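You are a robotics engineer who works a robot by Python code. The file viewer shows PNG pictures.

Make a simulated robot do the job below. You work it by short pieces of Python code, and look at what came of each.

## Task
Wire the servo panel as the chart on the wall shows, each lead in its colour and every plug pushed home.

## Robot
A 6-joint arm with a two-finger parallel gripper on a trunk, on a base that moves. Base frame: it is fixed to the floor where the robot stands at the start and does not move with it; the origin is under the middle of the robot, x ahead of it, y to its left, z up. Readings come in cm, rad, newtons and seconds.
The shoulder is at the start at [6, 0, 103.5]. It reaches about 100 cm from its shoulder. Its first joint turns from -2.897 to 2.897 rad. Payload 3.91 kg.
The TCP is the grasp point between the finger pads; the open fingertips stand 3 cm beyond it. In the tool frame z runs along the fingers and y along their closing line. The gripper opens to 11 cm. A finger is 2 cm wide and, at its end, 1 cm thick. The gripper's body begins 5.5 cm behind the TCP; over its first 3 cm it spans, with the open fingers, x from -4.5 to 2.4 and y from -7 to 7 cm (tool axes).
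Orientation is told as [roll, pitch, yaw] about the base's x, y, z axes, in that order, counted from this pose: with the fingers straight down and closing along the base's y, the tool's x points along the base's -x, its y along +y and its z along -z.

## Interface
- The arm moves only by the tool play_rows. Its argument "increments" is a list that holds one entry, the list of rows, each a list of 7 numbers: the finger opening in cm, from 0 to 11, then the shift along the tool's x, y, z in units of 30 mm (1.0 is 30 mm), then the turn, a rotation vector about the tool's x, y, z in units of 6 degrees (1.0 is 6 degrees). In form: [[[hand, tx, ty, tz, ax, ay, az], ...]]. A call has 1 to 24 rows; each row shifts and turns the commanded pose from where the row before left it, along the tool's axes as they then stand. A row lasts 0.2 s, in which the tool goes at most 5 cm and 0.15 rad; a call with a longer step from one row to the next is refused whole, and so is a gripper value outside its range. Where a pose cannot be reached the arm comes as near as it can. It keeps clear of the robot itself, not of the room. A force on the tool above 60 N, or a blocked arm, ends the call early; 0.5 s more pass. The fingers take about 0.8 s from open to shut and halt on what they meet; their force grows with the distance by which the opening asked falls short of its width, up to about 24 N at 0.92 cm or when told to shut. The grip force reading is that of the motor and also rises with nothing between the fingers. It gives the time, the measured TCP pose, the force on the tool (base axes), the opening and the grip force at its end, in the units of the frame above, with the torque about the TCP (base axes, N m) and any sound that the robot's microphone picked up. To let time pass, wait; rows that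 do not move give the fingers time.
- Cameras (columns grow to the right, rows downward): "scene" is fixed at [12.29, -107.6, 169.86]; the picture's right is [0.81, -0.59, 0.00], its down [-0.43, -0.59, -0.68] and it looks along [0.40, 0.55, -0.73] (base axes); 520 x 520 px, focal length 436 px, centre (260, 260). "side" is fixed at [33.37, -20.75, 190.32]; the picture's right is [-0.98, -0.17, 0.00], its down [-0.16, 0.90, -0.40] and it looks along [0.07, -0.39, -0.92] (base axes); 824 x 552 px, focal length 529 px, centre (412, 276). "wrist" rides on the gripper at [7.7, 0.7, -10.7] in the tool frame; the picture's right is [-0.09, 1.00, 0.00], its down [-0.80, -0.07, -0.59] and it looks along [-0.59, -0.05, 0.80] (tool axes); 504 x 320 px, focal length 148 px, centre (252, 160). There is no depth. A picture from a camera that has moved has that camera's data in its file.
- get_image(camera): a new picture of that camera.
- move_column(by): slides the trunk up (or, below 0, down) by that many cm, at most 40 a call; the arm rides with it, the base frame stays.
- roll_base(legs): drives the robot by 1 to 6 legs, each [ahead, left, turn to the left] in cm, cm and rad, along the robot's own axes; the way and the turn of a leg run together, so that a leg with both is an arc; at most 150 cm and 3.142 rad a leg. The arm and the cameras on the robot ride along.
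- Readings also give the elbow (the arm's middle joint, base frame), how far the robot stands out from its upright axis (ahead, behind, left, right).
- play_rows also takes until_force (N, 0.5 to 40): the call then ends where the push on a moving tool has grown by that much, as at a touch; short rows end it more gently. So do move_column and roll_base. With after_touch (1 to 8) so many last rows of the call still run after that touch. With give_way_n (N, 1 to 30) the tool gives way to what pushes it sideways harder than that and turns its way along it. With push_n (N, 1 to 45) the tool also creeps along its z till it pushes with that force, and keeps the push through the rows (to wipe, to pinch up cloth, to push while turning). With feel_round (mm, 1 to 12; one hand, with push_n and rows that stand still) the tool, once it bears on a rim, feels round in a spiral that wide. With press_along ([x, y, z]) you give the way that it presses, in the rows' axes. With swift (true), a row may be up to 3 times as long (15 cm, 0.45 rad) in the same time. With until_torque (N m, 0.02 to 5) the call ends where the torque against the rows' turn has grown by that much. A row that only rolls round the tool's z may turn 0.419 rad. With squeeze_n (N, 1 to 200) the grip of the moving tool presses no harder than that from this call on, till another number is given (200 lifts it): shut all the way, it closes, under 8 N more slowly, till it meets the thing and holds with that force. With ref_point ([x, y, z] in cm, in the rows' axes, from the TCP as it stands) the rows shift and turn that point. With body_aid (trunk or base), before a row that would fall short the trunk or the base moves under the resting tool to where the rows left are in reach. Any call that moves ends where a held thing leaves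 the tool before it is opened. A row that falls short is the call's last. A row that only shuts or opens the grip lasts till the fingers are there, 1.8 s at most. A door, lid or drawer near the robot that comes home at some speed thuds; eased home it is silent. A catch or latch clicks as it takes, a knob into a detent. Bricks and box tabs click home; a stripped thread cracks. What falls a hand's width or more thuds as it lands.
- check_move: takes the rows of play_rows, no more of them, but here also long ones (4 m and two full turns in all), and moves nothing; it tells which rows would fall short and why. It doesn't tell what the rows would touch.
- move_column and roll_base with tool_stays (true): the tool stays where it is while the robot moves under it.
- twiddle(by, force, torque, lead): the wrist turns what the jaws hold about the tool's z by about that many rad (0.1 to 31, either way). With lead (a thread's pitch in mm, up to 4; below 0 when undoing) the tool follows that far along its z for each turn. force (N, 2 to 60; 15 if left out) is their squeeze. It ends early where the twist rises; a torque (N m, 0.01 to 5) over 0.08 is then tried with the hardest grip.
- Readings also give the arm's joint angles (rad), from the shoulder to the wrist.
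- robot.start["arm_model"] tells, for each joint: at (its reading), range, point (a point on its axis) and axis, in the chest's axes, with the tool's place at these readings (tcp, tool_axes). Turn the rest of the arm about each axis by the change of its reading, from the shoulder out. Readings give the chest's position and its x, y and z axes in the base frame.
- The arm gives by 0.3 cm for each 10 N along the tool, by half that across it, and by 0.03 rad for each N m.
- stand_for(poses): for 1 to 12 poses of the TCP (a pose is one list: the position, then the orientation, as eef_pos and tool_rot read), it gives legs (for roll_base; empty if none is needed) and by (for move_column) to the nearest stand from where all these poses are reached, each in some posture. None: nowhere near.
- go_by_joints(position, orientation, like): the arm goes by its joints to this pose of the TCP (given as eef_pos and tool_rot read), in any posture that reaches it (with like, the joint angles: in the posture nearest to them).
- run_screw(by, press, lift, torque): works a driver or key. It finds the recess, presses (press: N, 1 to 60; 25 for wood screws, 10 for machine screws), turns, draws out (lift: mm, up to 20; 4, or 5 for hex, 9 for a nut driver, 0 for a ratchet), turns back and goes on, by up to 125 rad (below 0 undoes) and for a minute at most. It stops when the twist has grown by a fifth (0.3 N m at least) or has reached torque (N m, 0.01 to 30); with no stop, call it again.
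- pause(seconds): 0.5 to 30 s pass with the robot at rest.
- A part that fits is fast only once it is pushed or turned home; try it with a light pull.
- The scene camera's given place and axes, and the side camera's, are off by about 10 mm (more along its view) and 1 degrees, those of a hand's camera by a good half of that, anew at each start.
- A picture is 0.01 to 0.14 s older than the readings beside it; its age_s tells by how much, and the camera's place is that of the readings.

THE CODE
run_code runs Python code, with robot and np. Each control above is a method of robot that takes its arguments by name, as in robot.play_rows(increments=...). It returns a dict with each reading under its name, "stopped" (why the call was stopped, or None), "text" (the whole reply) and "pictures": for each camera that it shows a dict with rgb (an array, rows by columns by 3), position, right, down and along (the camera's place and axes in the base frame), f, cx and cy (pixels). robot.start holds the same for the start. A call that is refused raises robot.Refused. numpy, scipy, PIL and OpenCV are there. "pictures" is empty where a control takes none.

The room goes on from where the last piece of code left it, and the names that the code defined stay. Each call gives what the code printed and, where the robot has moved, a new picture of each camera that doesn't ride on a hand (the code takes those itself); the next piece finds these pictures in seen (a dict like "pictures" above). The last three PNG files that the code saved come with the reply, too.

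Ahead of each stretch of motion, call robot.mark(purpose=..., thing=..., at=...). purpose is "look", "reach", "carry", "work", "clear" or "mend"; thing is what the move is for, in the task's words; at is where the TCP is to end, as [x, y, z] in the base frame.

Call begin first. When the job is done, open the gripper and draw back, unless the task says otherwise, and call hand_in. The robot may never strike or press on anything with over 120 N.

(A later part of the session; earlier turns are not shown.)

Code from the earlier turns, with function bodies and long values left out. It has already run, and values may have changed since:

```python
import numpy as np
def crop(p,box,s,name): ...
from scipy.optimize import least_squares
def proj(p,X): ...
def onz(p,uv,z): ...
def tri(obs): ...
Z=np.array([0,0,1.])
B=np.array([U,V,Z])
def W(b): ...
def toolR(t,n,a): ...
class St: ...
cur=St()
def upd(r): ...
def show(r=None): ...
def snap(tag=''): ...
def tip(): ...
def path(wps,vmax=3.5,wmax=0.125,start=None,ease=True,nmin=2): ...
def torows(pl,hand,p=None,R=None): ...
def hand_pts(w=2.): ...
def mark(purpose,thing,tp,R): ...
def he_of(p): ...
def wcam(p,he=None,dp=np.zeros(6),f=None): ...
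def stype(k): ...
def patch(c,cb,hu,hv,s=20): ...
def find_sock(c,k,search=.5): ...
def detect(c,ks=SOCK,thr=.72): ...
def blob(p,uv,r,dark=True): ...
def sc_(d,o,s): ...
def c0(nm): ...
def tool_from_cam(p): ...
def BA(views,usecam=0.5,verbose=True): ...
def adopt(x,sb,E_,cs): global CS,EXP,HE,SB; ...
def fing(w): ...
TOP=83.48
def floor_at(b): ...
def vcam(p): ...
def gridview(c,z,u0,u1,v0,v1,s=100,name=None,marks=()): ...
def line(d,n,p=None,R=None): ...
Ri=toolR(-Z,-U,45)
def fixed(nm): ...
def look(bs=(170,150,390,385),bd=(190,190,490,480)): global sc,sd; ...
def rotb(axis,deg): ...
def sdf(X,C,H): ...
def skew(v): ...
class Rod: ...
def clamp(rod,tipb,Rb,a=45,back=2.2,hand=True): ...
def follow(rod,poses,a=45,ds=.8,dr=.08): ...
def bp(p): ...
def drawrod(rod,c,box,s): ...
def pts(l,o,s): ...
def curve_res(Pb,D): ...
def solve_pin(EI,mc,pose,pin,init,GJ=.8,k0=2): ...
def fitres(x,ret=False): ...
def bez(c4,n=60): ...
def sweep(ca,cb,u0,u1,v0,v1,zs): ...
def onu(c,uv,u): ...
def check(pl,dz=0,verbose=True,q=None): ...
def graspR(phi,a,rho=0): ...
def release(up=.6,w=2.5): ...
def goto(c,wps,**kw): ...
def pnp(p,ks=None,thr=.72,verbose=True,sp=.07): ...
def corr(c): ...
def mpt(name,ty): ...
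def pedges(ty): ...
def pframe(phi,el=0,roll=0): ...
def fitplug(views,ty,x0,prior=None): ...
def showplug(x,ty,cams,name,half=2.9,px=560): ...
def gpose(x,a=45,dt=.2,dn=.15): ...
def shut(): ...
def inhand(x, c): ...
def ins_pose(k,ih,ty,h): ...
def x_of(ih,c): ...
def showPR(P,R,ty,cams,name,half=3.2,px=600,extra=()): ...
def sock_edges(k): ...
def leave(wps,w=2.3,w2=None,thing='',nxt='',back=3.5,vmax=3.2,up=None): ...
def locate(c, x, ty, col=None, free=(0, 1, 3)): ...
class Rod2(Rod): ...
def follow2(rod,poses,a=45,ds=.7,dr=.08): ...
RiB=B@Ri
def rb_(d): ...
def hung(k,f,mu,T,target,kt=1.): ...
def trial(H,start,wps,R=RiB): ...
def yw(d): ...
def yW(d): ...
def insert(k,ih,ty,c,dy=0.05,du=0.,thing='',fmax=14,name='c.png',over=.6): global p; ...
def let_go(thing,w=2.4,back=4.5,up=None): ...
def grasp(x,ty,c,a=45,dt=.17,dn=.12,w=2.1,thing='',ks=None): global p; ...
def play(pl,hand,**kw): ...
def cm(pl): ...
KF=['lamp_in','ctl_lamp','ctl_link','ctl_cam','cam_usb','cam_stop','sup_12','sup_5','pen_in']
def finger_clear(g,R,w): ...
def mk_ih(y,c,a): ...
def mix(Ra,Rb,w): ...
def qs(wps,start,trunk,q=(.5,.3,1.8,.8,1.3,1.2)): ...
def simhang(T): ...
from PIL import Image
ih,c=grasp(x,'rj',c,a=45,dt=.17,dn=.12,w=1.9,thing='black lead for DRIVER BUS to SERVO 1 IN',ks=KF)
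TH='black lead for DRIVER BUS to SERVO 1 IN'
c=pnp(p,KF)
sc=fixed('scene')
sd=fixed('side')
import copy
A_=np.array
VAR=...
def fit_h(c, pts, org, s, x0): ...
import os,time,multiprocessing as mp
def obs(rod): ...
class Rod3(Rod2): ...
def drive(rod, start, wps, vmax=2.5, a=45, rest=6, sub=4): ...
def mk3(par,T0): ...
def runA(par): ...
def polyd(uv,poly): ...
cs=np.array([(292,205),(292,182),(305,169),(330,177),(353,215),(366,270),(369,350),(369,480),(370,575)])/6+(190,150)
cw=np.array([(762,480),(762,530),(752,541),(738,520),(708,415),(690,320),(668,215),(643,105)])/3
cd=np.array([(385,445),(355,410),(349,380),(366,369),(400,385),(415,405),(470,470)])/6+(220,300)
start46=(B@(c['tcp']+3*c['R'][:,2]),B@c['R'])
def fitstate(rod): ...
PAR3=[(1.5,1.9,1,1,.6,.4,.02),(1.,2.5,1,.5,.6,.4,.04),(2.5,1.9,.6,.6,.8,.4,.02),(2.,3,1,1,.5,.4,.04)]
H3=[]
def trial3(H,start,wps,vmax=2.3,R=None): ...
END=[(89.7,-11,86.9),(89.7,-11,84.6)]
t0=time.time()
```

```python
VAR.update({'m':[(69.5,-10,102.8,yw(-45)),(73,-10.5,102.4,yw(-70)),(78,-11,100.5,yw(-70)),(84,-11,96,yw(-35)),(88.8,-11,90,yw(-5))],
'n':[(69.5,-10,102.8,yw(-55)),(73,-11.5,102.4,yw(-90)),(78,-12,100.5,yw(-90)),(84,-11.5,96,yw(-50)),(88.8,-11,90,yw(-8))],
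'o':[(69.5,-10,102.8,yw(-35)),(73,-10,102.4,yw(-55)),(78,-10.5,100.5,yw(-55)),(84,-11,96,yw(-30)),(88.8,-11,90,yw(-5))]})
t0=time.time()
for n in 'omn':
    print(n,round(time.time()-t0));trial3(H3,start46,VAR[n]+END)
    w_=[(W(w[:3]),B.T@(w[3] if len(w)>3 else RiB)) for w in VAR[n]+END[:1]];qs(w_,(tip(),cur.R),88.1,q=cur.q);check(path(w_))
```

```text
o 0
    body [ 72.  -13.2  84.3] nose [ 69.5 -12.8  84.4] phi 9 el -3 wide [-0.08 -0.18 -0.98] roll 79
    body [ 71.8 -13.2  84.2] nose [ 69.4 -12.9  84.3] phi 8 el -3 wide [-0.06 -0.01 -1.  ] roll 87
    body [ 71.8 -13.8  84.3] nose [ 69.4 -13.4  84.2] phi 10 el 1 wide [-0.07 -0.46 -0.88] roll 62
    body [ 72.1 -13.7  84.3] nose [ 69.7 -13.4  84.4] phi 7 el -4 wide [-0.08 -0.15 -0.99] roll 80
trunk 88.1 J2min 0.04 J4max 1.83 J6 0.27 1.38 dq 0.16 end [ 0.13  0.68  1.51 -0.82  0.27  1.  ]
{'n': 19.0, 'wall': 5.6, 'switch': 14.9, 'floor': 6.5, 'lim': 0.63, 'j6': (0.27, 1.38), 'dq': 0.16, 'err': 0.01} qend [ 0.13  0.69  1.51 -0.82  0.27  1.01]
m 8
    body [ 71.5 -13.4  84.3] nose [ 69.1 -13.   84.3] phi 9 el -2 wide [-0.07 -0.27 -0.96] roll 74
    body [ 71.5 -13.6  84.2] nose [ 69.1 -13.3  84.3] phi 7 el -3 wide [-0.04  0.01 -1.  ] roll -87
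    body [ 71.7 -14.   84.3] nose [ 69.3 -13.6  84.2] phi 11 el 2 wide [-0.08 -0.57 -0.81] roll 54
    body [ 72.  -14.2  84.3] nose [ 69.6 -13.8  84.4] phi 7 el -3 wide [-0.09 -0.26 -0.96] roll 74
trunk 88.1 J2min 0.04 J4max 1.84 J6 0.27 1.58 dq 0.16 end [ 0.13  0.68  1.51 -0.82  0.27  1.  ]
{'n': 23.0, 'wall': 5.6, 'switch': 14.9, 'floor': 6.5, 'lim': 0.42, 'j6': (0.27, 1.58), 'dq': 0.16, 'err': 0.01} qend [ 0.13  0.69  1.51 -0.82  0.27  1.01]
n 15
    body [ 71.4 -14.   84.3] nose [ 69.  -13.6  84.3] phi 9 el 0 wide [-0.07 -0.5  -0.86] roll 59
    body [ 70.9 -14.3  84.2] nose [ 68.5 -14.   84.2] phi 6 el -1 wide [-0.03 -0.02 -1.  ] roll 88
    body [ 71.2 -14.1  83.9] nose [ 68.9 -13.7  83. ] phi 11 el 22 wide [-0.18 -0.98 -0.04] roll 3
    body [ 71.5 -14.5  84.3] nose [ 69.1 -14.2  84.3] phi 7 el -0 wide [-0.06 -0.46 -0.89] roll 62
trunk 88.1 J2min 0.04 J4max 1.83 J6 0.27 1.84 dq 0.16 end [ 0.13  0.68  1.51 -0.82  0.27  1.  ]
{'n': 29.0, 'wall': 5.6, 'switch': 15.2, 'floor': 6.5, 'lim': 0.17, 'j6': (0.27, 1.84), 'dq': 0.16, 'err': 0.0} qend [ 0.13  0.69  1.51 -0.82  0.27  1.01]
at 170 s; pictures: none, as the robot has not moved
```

```python
E2=[(82.3,-26.8,86.9),(82.3,-26.8,84.6)]
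VAR.update({'B1':[(70.5,-8.5,104.3),(72.5,-11.5,102),(76.5,-17.5,98),(80.5,-24,92)],
'B2':[(69.5,-9,103),(73,-14,101.5),(77.5,-20.5,97.5),(81.5,-25.8,91.5)],
'B3':[(69.5,-11,102.8),(75,-16.5,101.3),(80,-23,97),(82.3,-26.5,91)],
'B4':[(70.5,-8.5,104.3),(73.5,-13,102.5),(78.5,-21,99),(82,-26.5,93)]})
t0=time.time()
for n in ('B1','B2','B3','B4'):
    print(n,round(time.time()-t0));trial3(H3,start46,VAR[n]+E2)
```

```text
B1 0
    body [ 74.8 -12.5  84.2] nose [ 73.4 -10.6  84.7] phi 53 el -12 wide [0.8  0.59 0.03] roll 2
    body [ 74.6 -12.2  84.1] nose [ 73.2 -10.2  84.4] phi 56 el -7 wide [ 0.83  0.56 -0.02] roll -1
    body [ 75.6 -13.1  84.2] nose [ 74.1 -11.2  84.6] phi 52 el -8 wide [0.78 0.55 0.28] roll 17
    body [ 75.4 -12.9  84. ] nose [ 74.  -10.9  84.2] phi 57 el -4 wide [0.84 0.55 0.02] roll 1
B2 7
    body [ 69.7 -14.7  82.7] nose [ 67.8 -13.3  82. ] phi 37 el 18 wide [ 0.62  0.78 -0.08] roll -5
    body [ 69.6 -15.7  81.3] nose [ 67.8 -14.3  80.5] phi 37 el 20 wide [ 0.64  0.75 -0.15] roll -9
    body [ 72.  -14.   84.1] nose [ 70.3 -12.2  84.2] phi 45 el -2 wide [0.71 0.69 0.12] roll 7
    body [ 69.6 -15.9  81.3] nose [ 67.7 -14.6  80.5] phi 35 el 20 wide [ 0.6   0.79 -0.1 ] roll -6
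B3 14
    body [ 72.  -14.4  84. ] nose [ 70.3 -12.6  84.1] phi 47 el -3 wide [ 0.72  0.69 -0.05] roll -3
    body [ 71.9 -14.2  84. ] nose [ 70.3 -12.4  84.1] phi 47 el -2 wide [ 0.73  0.67 -0.11] roll -6
    body [ 72.1 -15.1  84.1] nose [ 70.2 -13.5  84.2] phi 41 el -3 wide [0.65 0.73 0.21] roll 12
    body [ 72.  -14.7  84. ] nose [ 70.3 -13.   84. ] phi 44 el -1 wide [ 0.69  0.72 -0.01] roll -1
B4 21
    body [ 75.9 -14.1  84. ] nose [ 74.5 -12.1  84.3] phi 56 el -6 wide [ 0.83  0.56 -0.02] roll -1
    body [ 76.  -13.7  84. ] nose [ 74.7 -11.6  84.1] phi 58 el -3 wide [ 0.84  0.54 -0.02] roll -1
    body [ 76.8 -14.6  84.2] nose [ 75.3 -12.7  84.4] phi 53 el -6 wide [0.77 0.54 0.35] roll 20
    body [ 76.2 -14.3  84. ] nose [ 74.9 -12.2  84.1] phi 57 el -3 wide [ 0.84  0.54 -0.01] roll -1
at 170 s; pictures: none, as the robot has not moved
```

```python
VAR['B5']=[(70.3,-8.8,104.3),(72.8,-12,102.2),(77.3,-18.8,98.3),(81.2,-25,92.3)]
w_=[(W(w[:3]),Ri) for w in VAR['B5']+E2]
for tr in (88,84,80,78,76,73):
    qs(w_,(tip(),cur.R),tr,q=cur.q)
    print('   ',end='');qs(w_[3:],w_[2],tr,q=(0,.3,1.7,-.3,.5,.6))
_=trial3(H3,start46,VAR['B5']+E2)
```

```text
trunk 88 J2min 0.06 J4max 1.78 J6 0.11 0.69 dq 0.11 end [ 0.39  0.56  1.69 -0.14  0.11  0.15]
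   trunk 88 J2min 0.29 J4max 1.69 J6 0.11 0.42 dq 0.10 end [ 0.39  0.56  1.69 -0.14  0.11  0.15]
trunk 84 J2min 0.04 J4max 1.68 J6 0.23 0.80 dq 0.10 end [ 0.39  0.5   1.64 -0.07  0.23  0.08]
   trunk 84 J2min 0.25 J4max 1.64 J6 0.23 0.54 dq 0.09 end [ 0.39  0.5   1.64 -0.07  0.23  0.08]
trunk 80 J2min 0.02 J4max 1.58 J6 0.34 0.91 dq 0.09 end [ 0.39  0.44  1.58 -0.05  0.34  0.06]
   trunk 80 J2min 0.22 J4max 1.58 J6 0.34 0.66 dq 0.08 end [ 0.39  0.44  1.58 -0.05  0.34  0.06]
trunk 78 J2min 0.02 J4max 1.55 J6 0.39 0.96 dq 0.09 end [ 0.39  0.41  1.55 -0.04  0.39  0.05]
   trunk 78 J2min 0.21 J4max 1.55 J6 0.39 0.72 dq 0.07 end [ 0.39  0.41  1.55 -0.04  0.39  0.05]
trunk 76 J2min 0.02 J4max 1.52 J6 0.45 1.01 dq 0.09 end [ 0.39  0.39  1.52 -0.04  0.45  0.05]
   trunk 76 J2min 0.20 J4max 1.52 J6 0.45 0.77 dq 0.07 end [ 0.39  0.39  1.52 -0.04  0.45  0.05]
trunk 73 J2min 0.03 J4max 1.47 J6 0.53 1.09 dq 0.08 end [ 0.39  0.36  1.47 -0.03  0.53  0.04]
   trunk 73 J2min 0.19 J4max 1.47 J6 0.53 0.86 dq 0.07 end [ 0.39  0.36  1.47 -0.03  0.53  0.04]
    body [ 74.9 -13.2  84.1] nose [ 73.5 -11.2  84.4] phi 55 el -7 wide [0.82 0.57 0.  ] roll 0
    body [ 74.8 -12.8  84.1] nose [ 73.4 -10.8  84.3] phi 56 el -5 wide [ 0.83  0.56 -0.02] roll -1
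    body [ 75.7 -13.6  84.2] nose [ 74.2 -11.6  84.4] phi 53 el -6 wide [0.78 0.56 0.28] roll 16
    body [ 75.5 -13.4  84. ] nose [ 74.1 -11.4  84.1] phi 56 el -3 wide [0.83 0.56 0.02] roll 1
at 170 s; pictures: none, as the robot has not moved
```

```python
for tr in (88,84,82):
  for a in (45,40):
    Rg2=graspR(55,a)[0];print(a,end=' ')
    qs([(W([79.5,-26,88.5]),Ri),(W([77,-19,91]),mix(Ri,Rg2,.55)),(W([75.5,-13.7,86]),Rg2),(W([75.2,-13.3,84.2]),Rg2)],(W([82.3,-26.8,84.6]),Ri),tr,q=(.39,.5,1.64,-.07,.23,.08))
VAR['B6']=[(70.3,-8.8,104.3),(72.8,-12,102.2),(77.3,-18.8,98),(82.2,-26.6,91)]
_=trial3(H3,start46,VAR['B6']+E2)
```

```text
45 trunk 88 J2min 0.43 J4max 1.73 J6 0.13 1.82 dq 0.17 end [0.41 0.91 0.92 0.63 1.79 0.94]
40 trunk 88 J2min 0.43 J4max 1.73 J6 0.13 1.76 dq 0.16 end [0.39 0.87 0.96 0.57 1.73 0.95]
45 trunk 84 J2min 0.38 J4max 1.67 J6 0.25 1.89 dq 0.17 end [0.41 0.86 0.88 0.64 1.86 0.99]
40 trunk 84 J2min 0.38 J4max 1.67 J6 0.25 1.83 dq 0.16 end [0.39 0.83 0.91 0.58 1.8  0.99]
45 trunk 82 J2min 0.35 J4max 1.64 J6 0.31 1.93 dq 0.16 end [0.41 0.84 0.86 0.65 1.89 1.02]
40 trunk 82 J2min 0.35 J4max 1.64 J6 0.31 1.87 dq 0.16 end [0.39 0.81 0.89 0.58 1.83 1.02]
    body [ 75.8 -14.3  84.1] nose [ 74.4 -12.3  84.3] phi 54 el -6 wide [0.81 0.58 0.01] roll 0
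    body [ 75.7 -14.1  84. ] nose [ 74.4 -12.   84.2] phi 56 el -4 wide [ 0.83  0.56 -0.01] roll -1
    body [ 76.6 -14.8  84.2] nose [ 75.1 -12.8  84.5] phi 52 el -6 wide [0.77 0.55 0.32] roll 19
    body [ 76.2 -14.6  84. ] nose [ 74.8 -12.6  84.1] phi 56 el -3 wide [0.83 0.56 0.01] roll 0
at 170 s; pictures: none, as the robot has not moved
```

```python
g,Rs_=ins_pose('drv_bus',ih,'rj',1.15); mark('carry',TH,g,Rs_); print(B@g)
pl=path([(W([68.3,-9.3,104.2]),Ri),(W([70.5,-8.2,104.2]),Ri)],vmax=1.3);check(pl);r=play(pl,0);show()
p=snap('hang k2 c');c=pnp(p,KF);sc=fixed('scene'); sd=fixed('side')
crop(sc,(200,150,340,300),6,'a.png');Image.fromarray(p['rgb']).resize((1512,960),Image.LANCZOS).save('c.png')
```

```text
[ 82.38 -26.85  86.99]
{'n': 6.0, 'wall': 24.8, 'switch': 26.2, 'floor': 26.3, 'lim': 0.83, 'j6': (0.67, 0.69), 'dq': 0.03, 'err': 0.01} qend [-0.13  0.12  1.71 -0.6   0.69  0.88]
t 171.3 tip [ 70.26  -8.15 104.36] F [0.6  0.37 0.3 ] T [-0.01  0.01 -0.04] w 1.39 24.3 q [-0.13  0.11  1.72 -0.6   0.69  0.88] ch 88.1 stop None
pnp {'ctl_lamp': 0.06, 'ctl_link': 0.07, 'ctl_cam': 0.03, 'cam_usb': 0.03, 'cam_stop': 0.09, 'sup_12': 0.07, 'sup_5': 0.09, 'pen_in': 0.05} corr [ 0.02 -0.03 -0.02] tip [ 70.35  -8.2  104.36]
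at 171 s; pictures: scene, side, a.png, c.png
```

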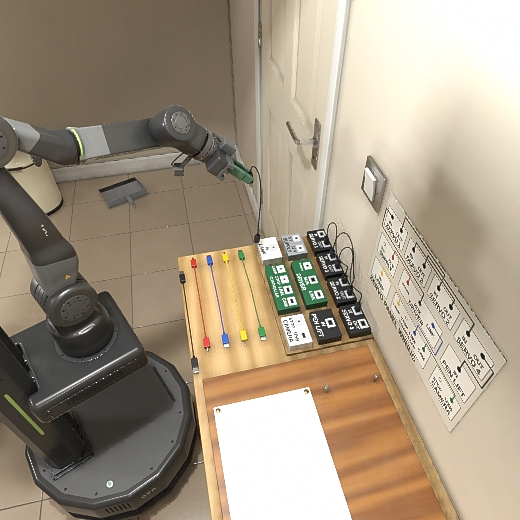

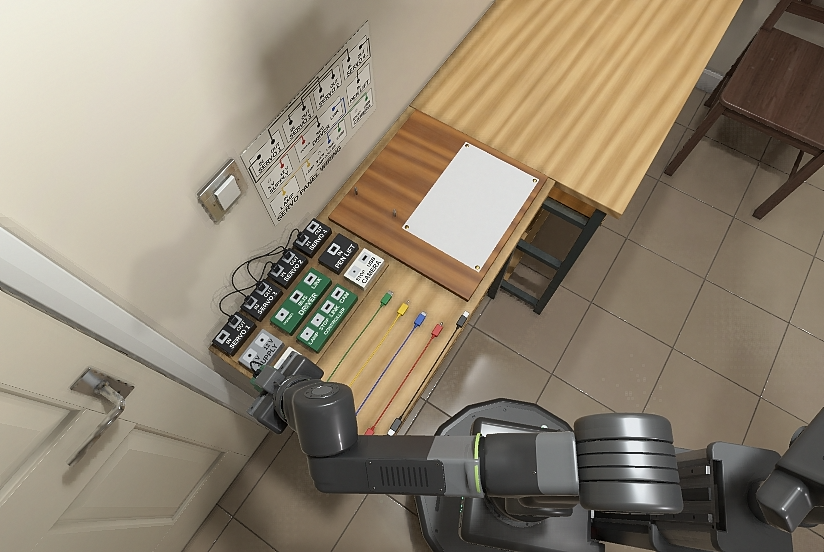

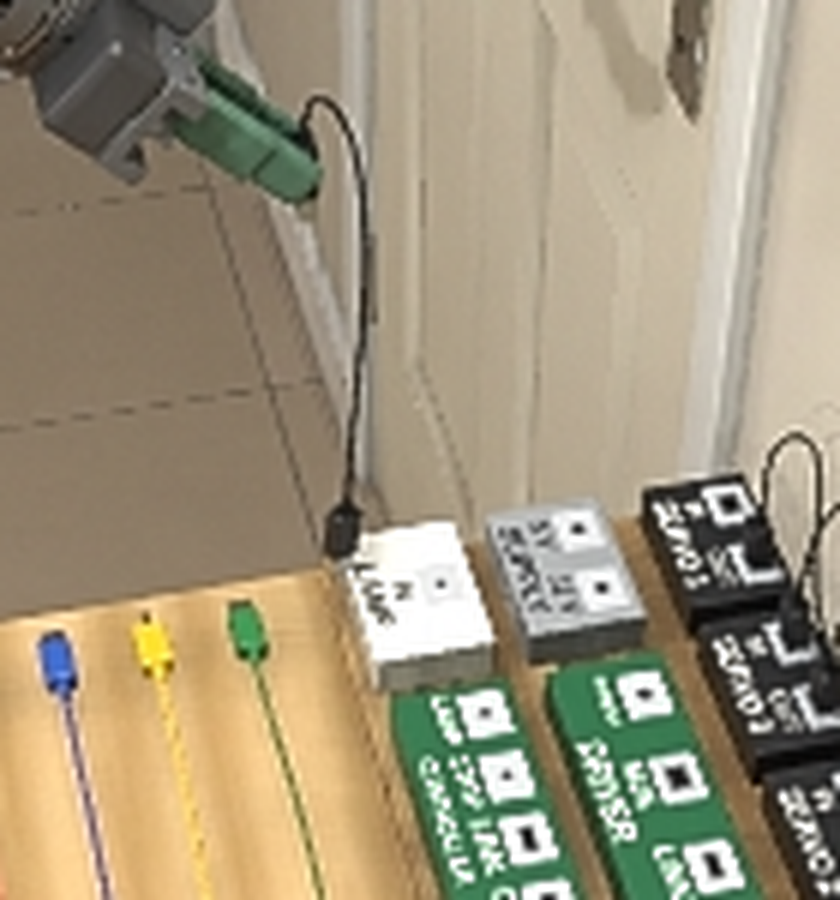

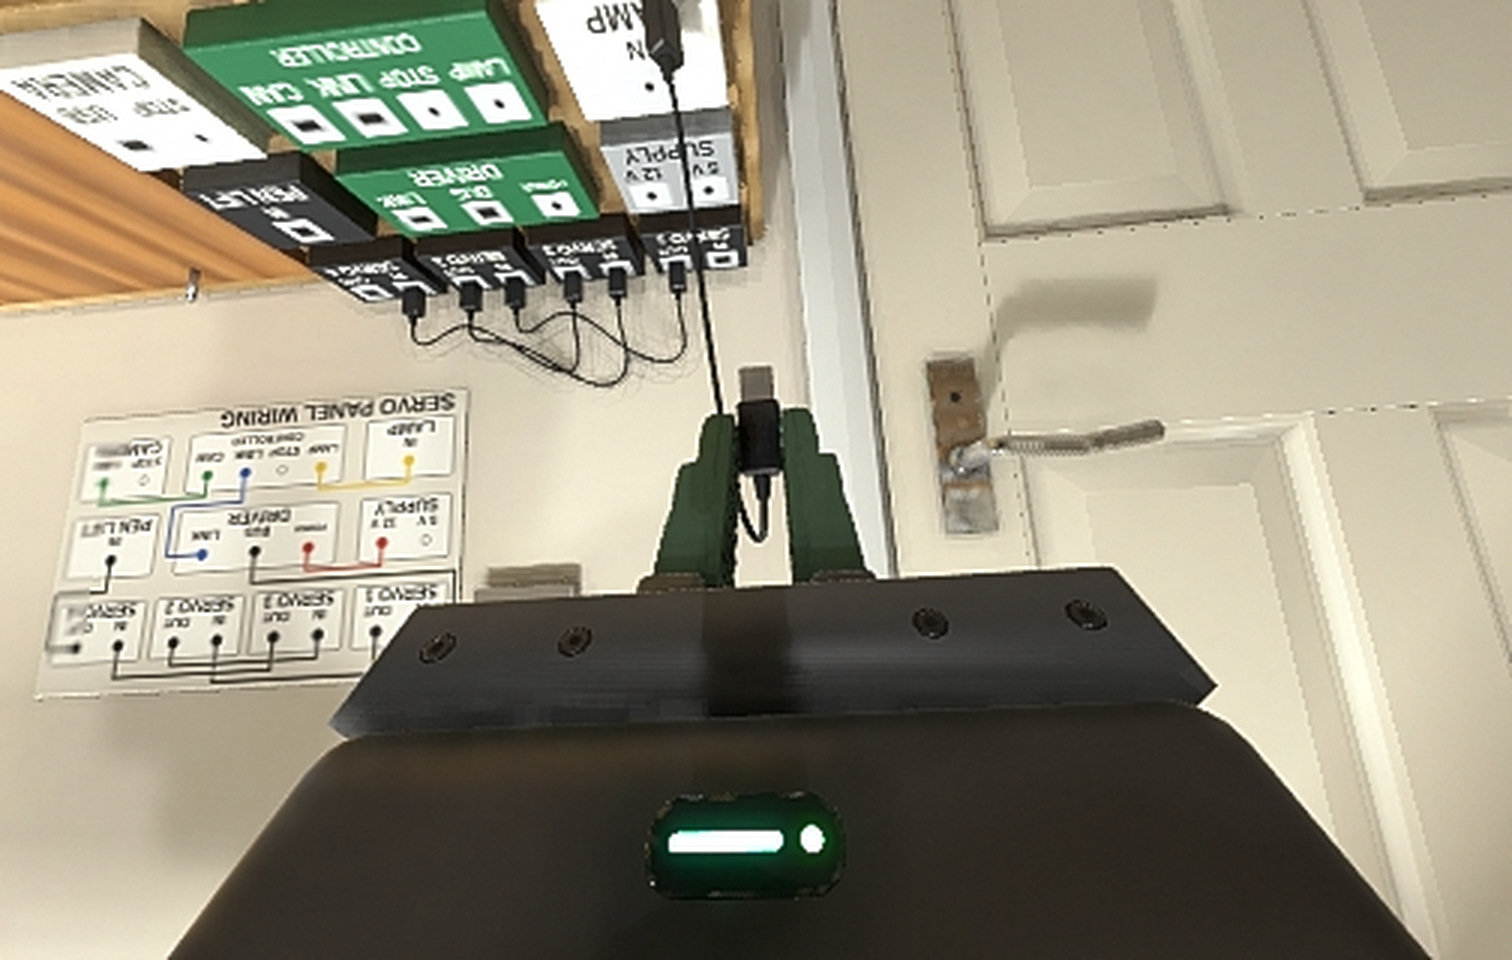

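```python
print(B@tri([(sc,(257,238.3)),(c,(220.7,9.3))]))
p=snap('hang k2 d');c=pnp(p,KF);sc=fixed('scene'); sd=fixed('side')
crop(c,(200,0,245,45),14,'a.png');crop(sc,(245,226,272,253),22,'b.png')
```

```text
[ 71.   -11.18  86.08]
pnp {'ctl_lamp': 0.05, 'ctl_link': 0.07, 'ctl_cam': 0.04, 'cam_usb': 0.03, 'cam_stop': 0.11, 'sup_12': 0.07, 'sup_5': 0.1, 'pen_in': 0.05} corr [ 0.01 -0.04 -0.02] tip [ 70.36  -8.2  104.35]
at 171 s; pictures: a.png, b.png
```

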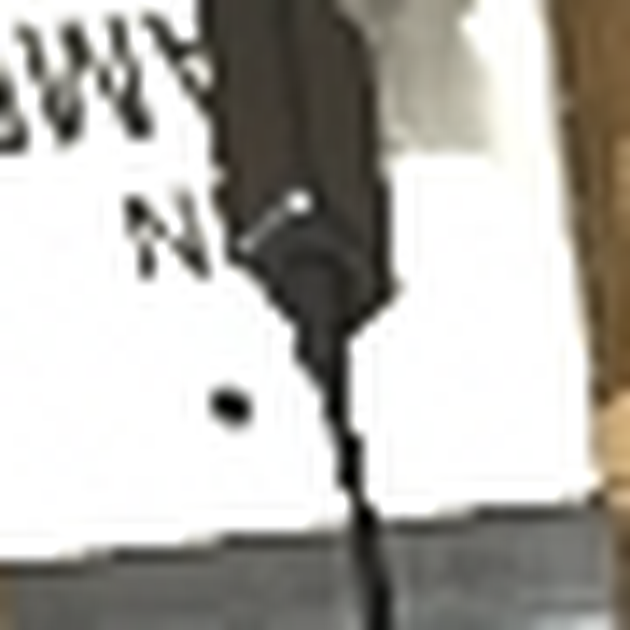

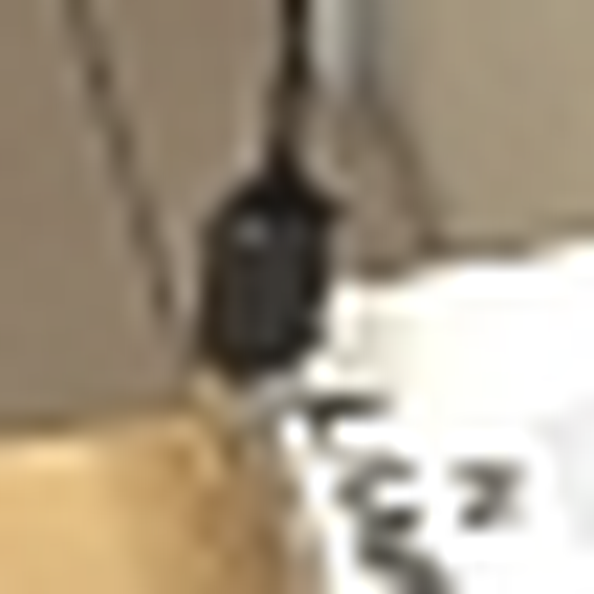

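```python
wps=[(W([71.7,-8.8,104.75]),Ri),(W([73.6,-11.6,102.3]),Ri),(W([77.6,-18.6,97.8]),Ri),(g+Z*3.5,Rs_)]
pl=path(wps,vmax=2.2);check(pl);r=play(pl,0);show()
r=upd(robot.move_column(by=-3.4));show()
p=snap('pre drv_bus');c=pnp(p,['drv_bus','drv_pow','drv_link','s3_out','s2_in','s1_in','s4_out','pen_in','sup_12'],thr=.6)
showPR(*x_of(ih,c),'rj',[c],'c.png',extra=sock_edges('drv_bus'))
sc=fixed('scene'); sd=fixed('side');crop(sc,(230,210,360,330),7,'a.png');crop(sd,(220,280,380,420),6,'b.png')
```

```text
{'n': 14.0, 'wall': 13.0, 'switch': 14.5, 'floor': 11.3, 'lim': 0.95, 'j6': (0.28, 0.7), 'dq': 0.09, 'err': 0.0} qend [ 0.39  0.47  1.61 -0.05  0.28  0.06]
t 175.2 tip [ 82.2  -26.97  90.36] F [0.64 1.04 0.  ] T [-0.02  0.    0.  ] w 1.39 23.8 q [ 0.38  0.47  1.62 -0.09  0.27  0.1 ] ch 88.1 stop None
t 176.3 tip [ 82.29 -27.03  87.01] F [ 0.2  -0.46 -0.2 ] T [ 0.   -0.01 -0.03] w 1.39 23.9 q [ 0.38  0.47  1.62 -0.1   0.26  0.11] ch 85.0 stop None
pnp {'drv_bus': 0.11, 'drv_link': 0.07, 's3_out': 1.22, 's2_in': 1.08, 's1_in': 0.07, 's4_out': 0.22, 'pen_in': 0.06, 'sup_12': 0.11} corr [-0.01  0.09 -0.03] tip [ 82.32 -26.95  87.04]
at 176 s; pictures: scene, side, c.png, a.png, b.png
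```

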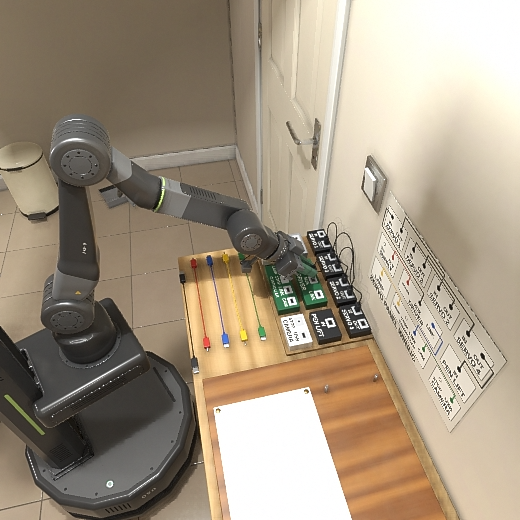

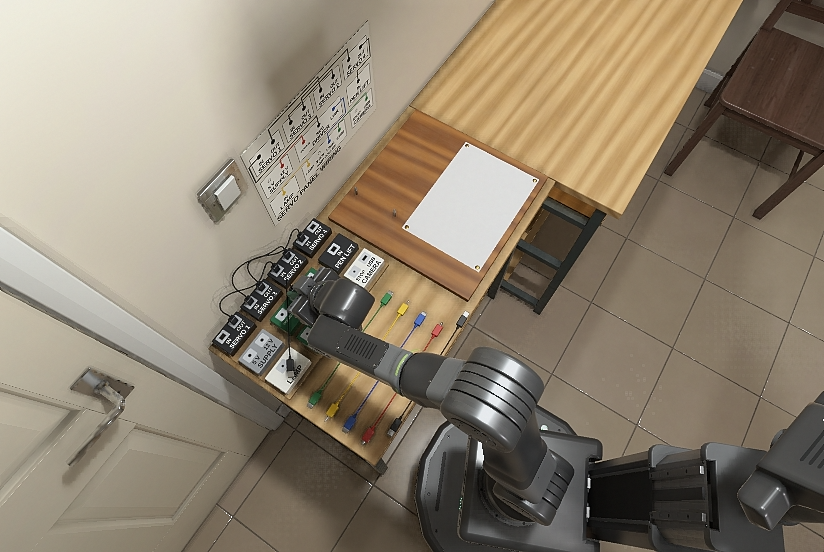

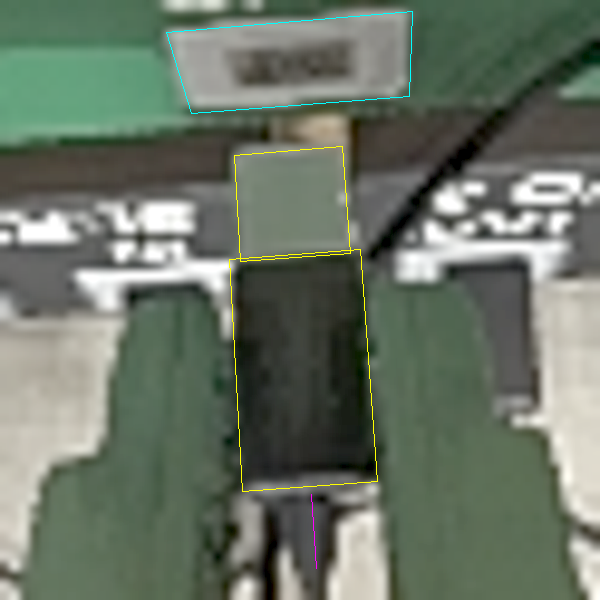

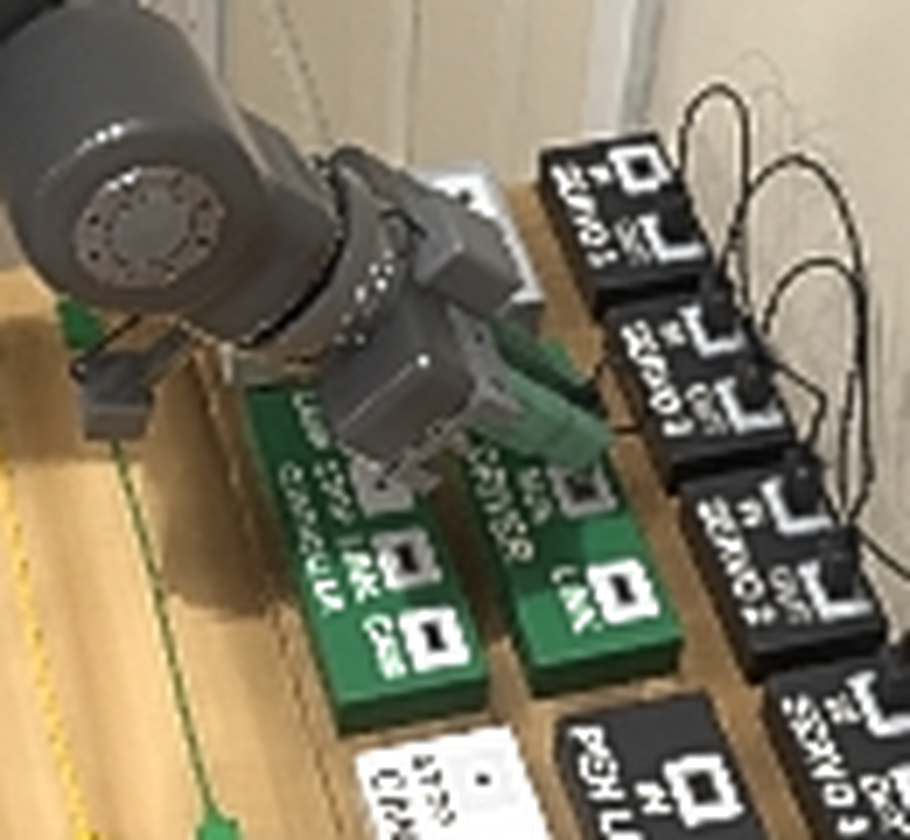

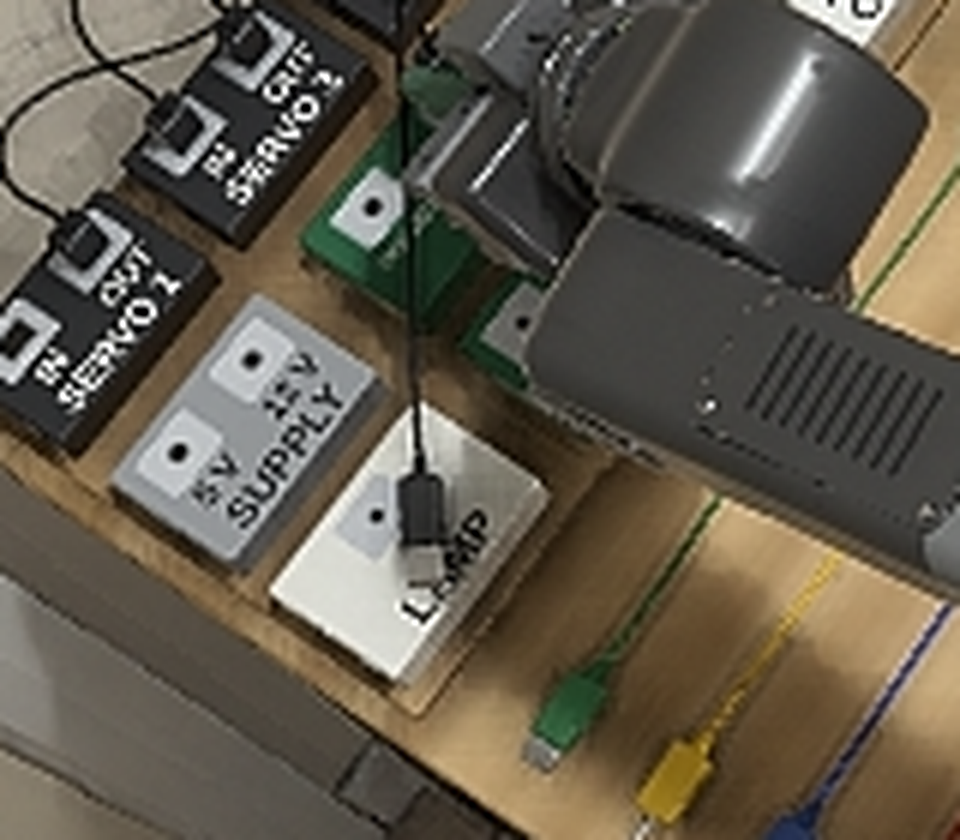

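```python
c=pnp(p,['drv_bus','drv_pow','drv_link','pen_in','sup_12','s1_in'],thr=.6)
r=insert('drv_bus',ih,'rj',c,thing='black lead plug into DRIVER BUS',over=.55,fmax=15)
sd=fixed('side');crop(sd,(220,280,380,420),6,'b.png')
```

```text
pnp {'drv_bus': 0.13, 'drv_link': 0.03, 'pen_in': 0.08, 'sup_12': 0.05, 's1_in': 0.08} corr [-0.02  0.09 -0.02] tip [ 82.32 -26.94  87.05]
offset [ 0.06  0.1  -1.21]
t 179.5 tip [ 82.33 -26.94  84.56] F [-0.07 -1.88 10.  ] T [-0.08 -0.22 -0.04] w 1.39 24.0 q [ 0.39  0.51  1.65 -0.07  0.18  0.08] ch 85.0 stop None
depth 1.24 of 1.2 heard snap
at 180 s; pictures: scene, side, c.png, b.png
```

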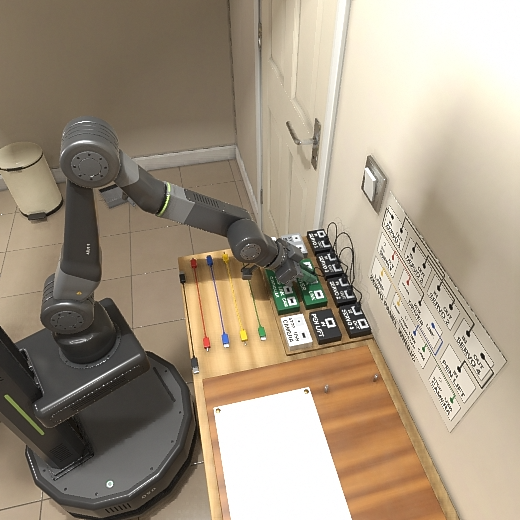

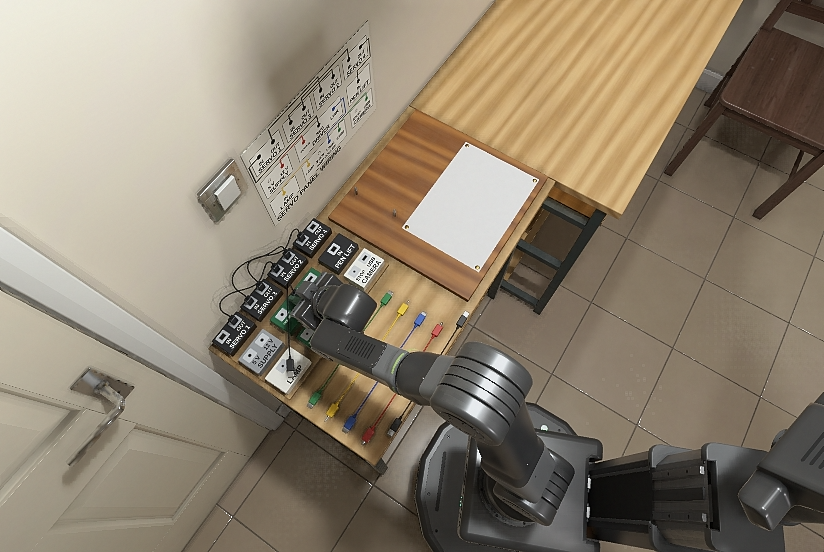

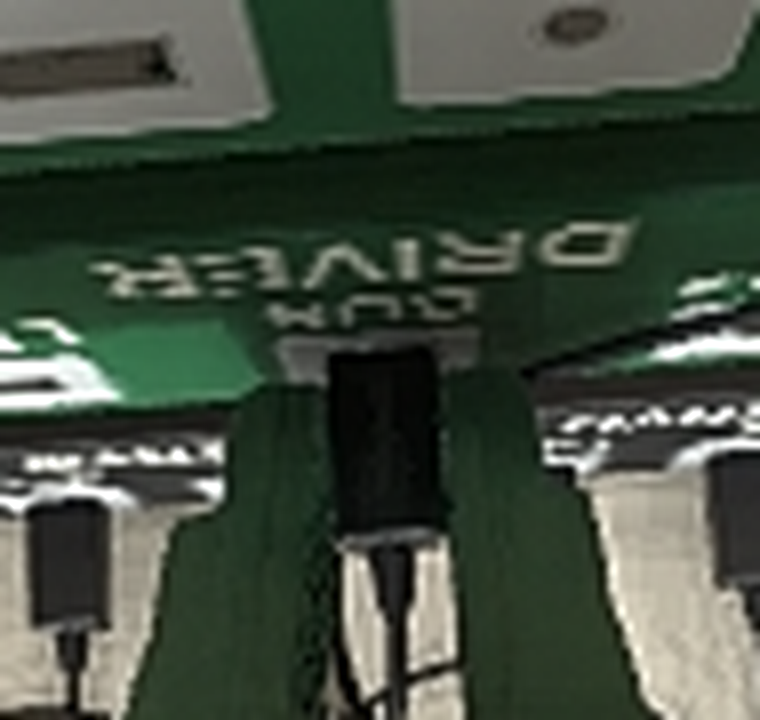

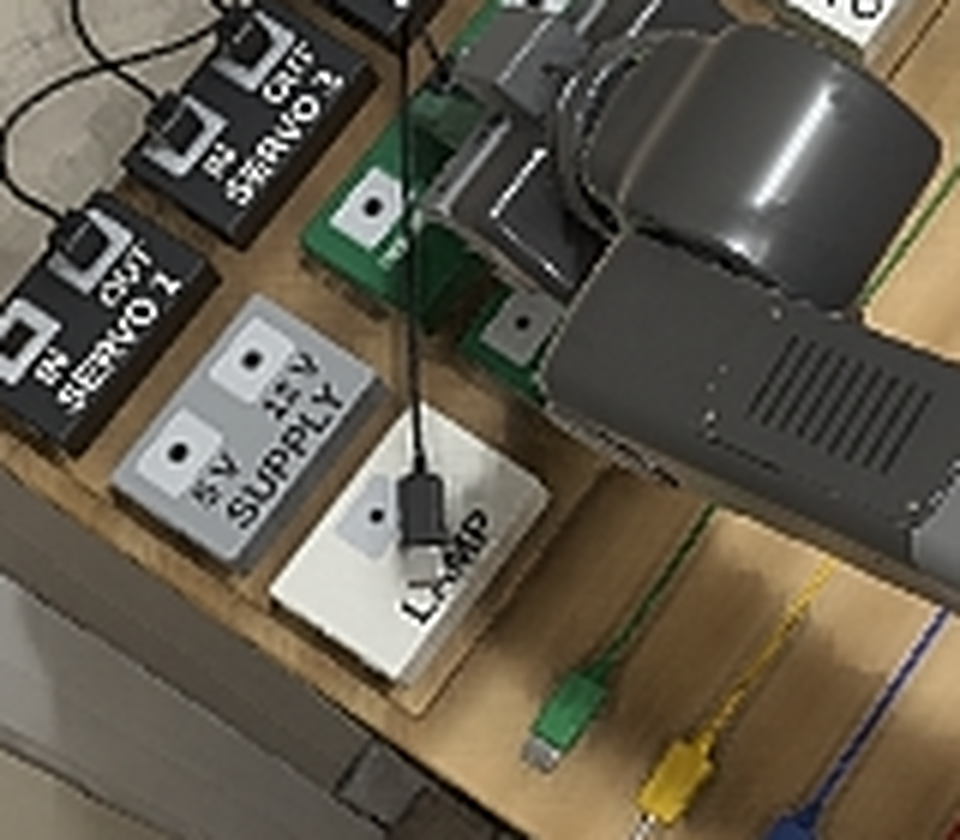

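```python
b0=B@onz(sd,(220+422/6,280+510/6),TOP+1.0);b1=B@onz(sd,(220+425/6,280+575/6),TOP+.9);print(b0,b1)
x=np.array([b0[0],b0[1],TOP+.55,np.degrees(np.arctan2((b1-b0)[1],-(b1-b0)[0])),0,0]);x=locate(sd,x,'rj');showplug(x,'rj',[sd],'a.png')
g,Rr=gpose(x,42,.17,.12); hov=g+Z*1.7-pframe(*x[3:])[:,0]*.4
wps=[(W([77.5,-20.5,91.3]),mix(cur.R,Rr,.5)),(hov+W([.6,-1.2,2.8]),mix(cur.R,Rr,.96)),(hov,Rr)]
t1=tip()-3.5*cur.R[:,2]+Z*.8
qs([(t1,cur.R)]+wps+[(g,Rr)],(tip(),cur.R),cur.ch[2],q=cur.q)
pl=path([(t1,cur.R)]+wps,vmax=3.2);check(pl);print(cm(pl))
```

```text
[ 73.77 -13.96  84.48] [ 72.33 -12.25  84.38]
located [ 73.78 -13.97  84.03  51.46   0.     0.  ] 67.0
trunk 84.99 J2min 0.40 J4max 1.68 J6 0.21 1.89 dq 0.18 end [0.4  0.84 0.94 0.58 1.82 0.92]
{'n': 18.0, 'wall': 3.7, 'switch': 2.9, 'floor': 5.7, 'lim': 0.13, 'j6': (0.21, 1.88), 'dq': 0.17, 'err': 0.0} qend [0.4  0.83 0.91 0.58 1.86 0.94]
every row is in reach
at 180 s; pictures: scene, side, a.png
```

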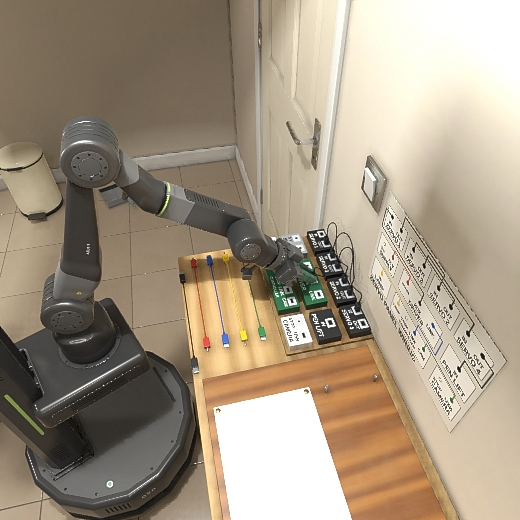

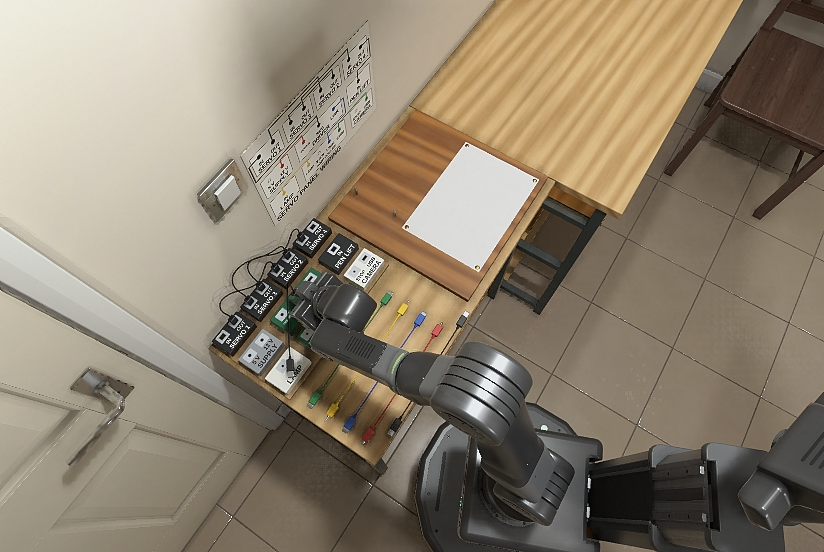

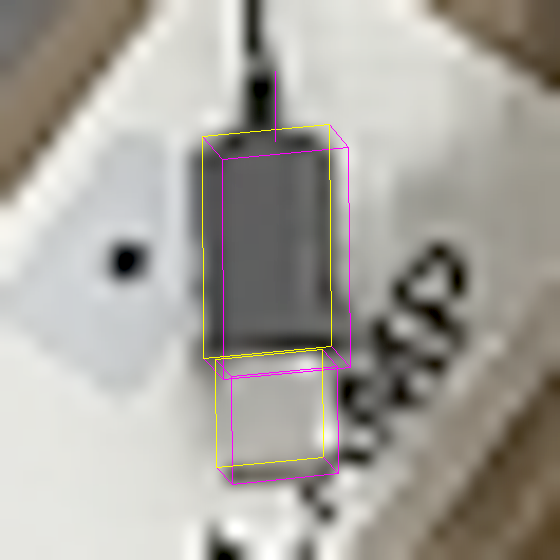

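```python
r=leave(wps,w=2.3,w2=2.3,thing='black lead plug in DRIVER BUS',nxt='free plug of the black lead, for SERVO 1 IN')
p=snap('hov k2b'); c=pnp(p,KF+['s1_in'])
Image.fromarray(p['rgb']).resize((1512,960),Image.LANCZOS).save('b.png')
sd=fixed('side');sc=fixed('scene')
x=locate(c,x,'rj'); showplug(x,'rj',[c,sd],'a.png')
```

```text
{'n': 21.0, 'wall': 3.7, 'switch': 2.9, 'floor': 5.7, 'lim': 0.13, 'j6': (0.2, 1.88), 'dq': 0.16, 'err': 0.01} qend [0.4  0.83 0.91 0.58 1.86 0.94]
t 185.7 tip [ 73.92 -14.1   85.77] F [ 0.03 -0.32 -0.3 ] T [-0.01  0.01  0.01] w 2.29 0.0 q [0.4  0.82 0.92 0.58 1.85 0.94] ch 85.0 stop None
located [ 73.88 -13.91  84.03  49.32   0.     0.  ] 45.4
at 186 s; pictures: scene, side, b.png, a.png
```

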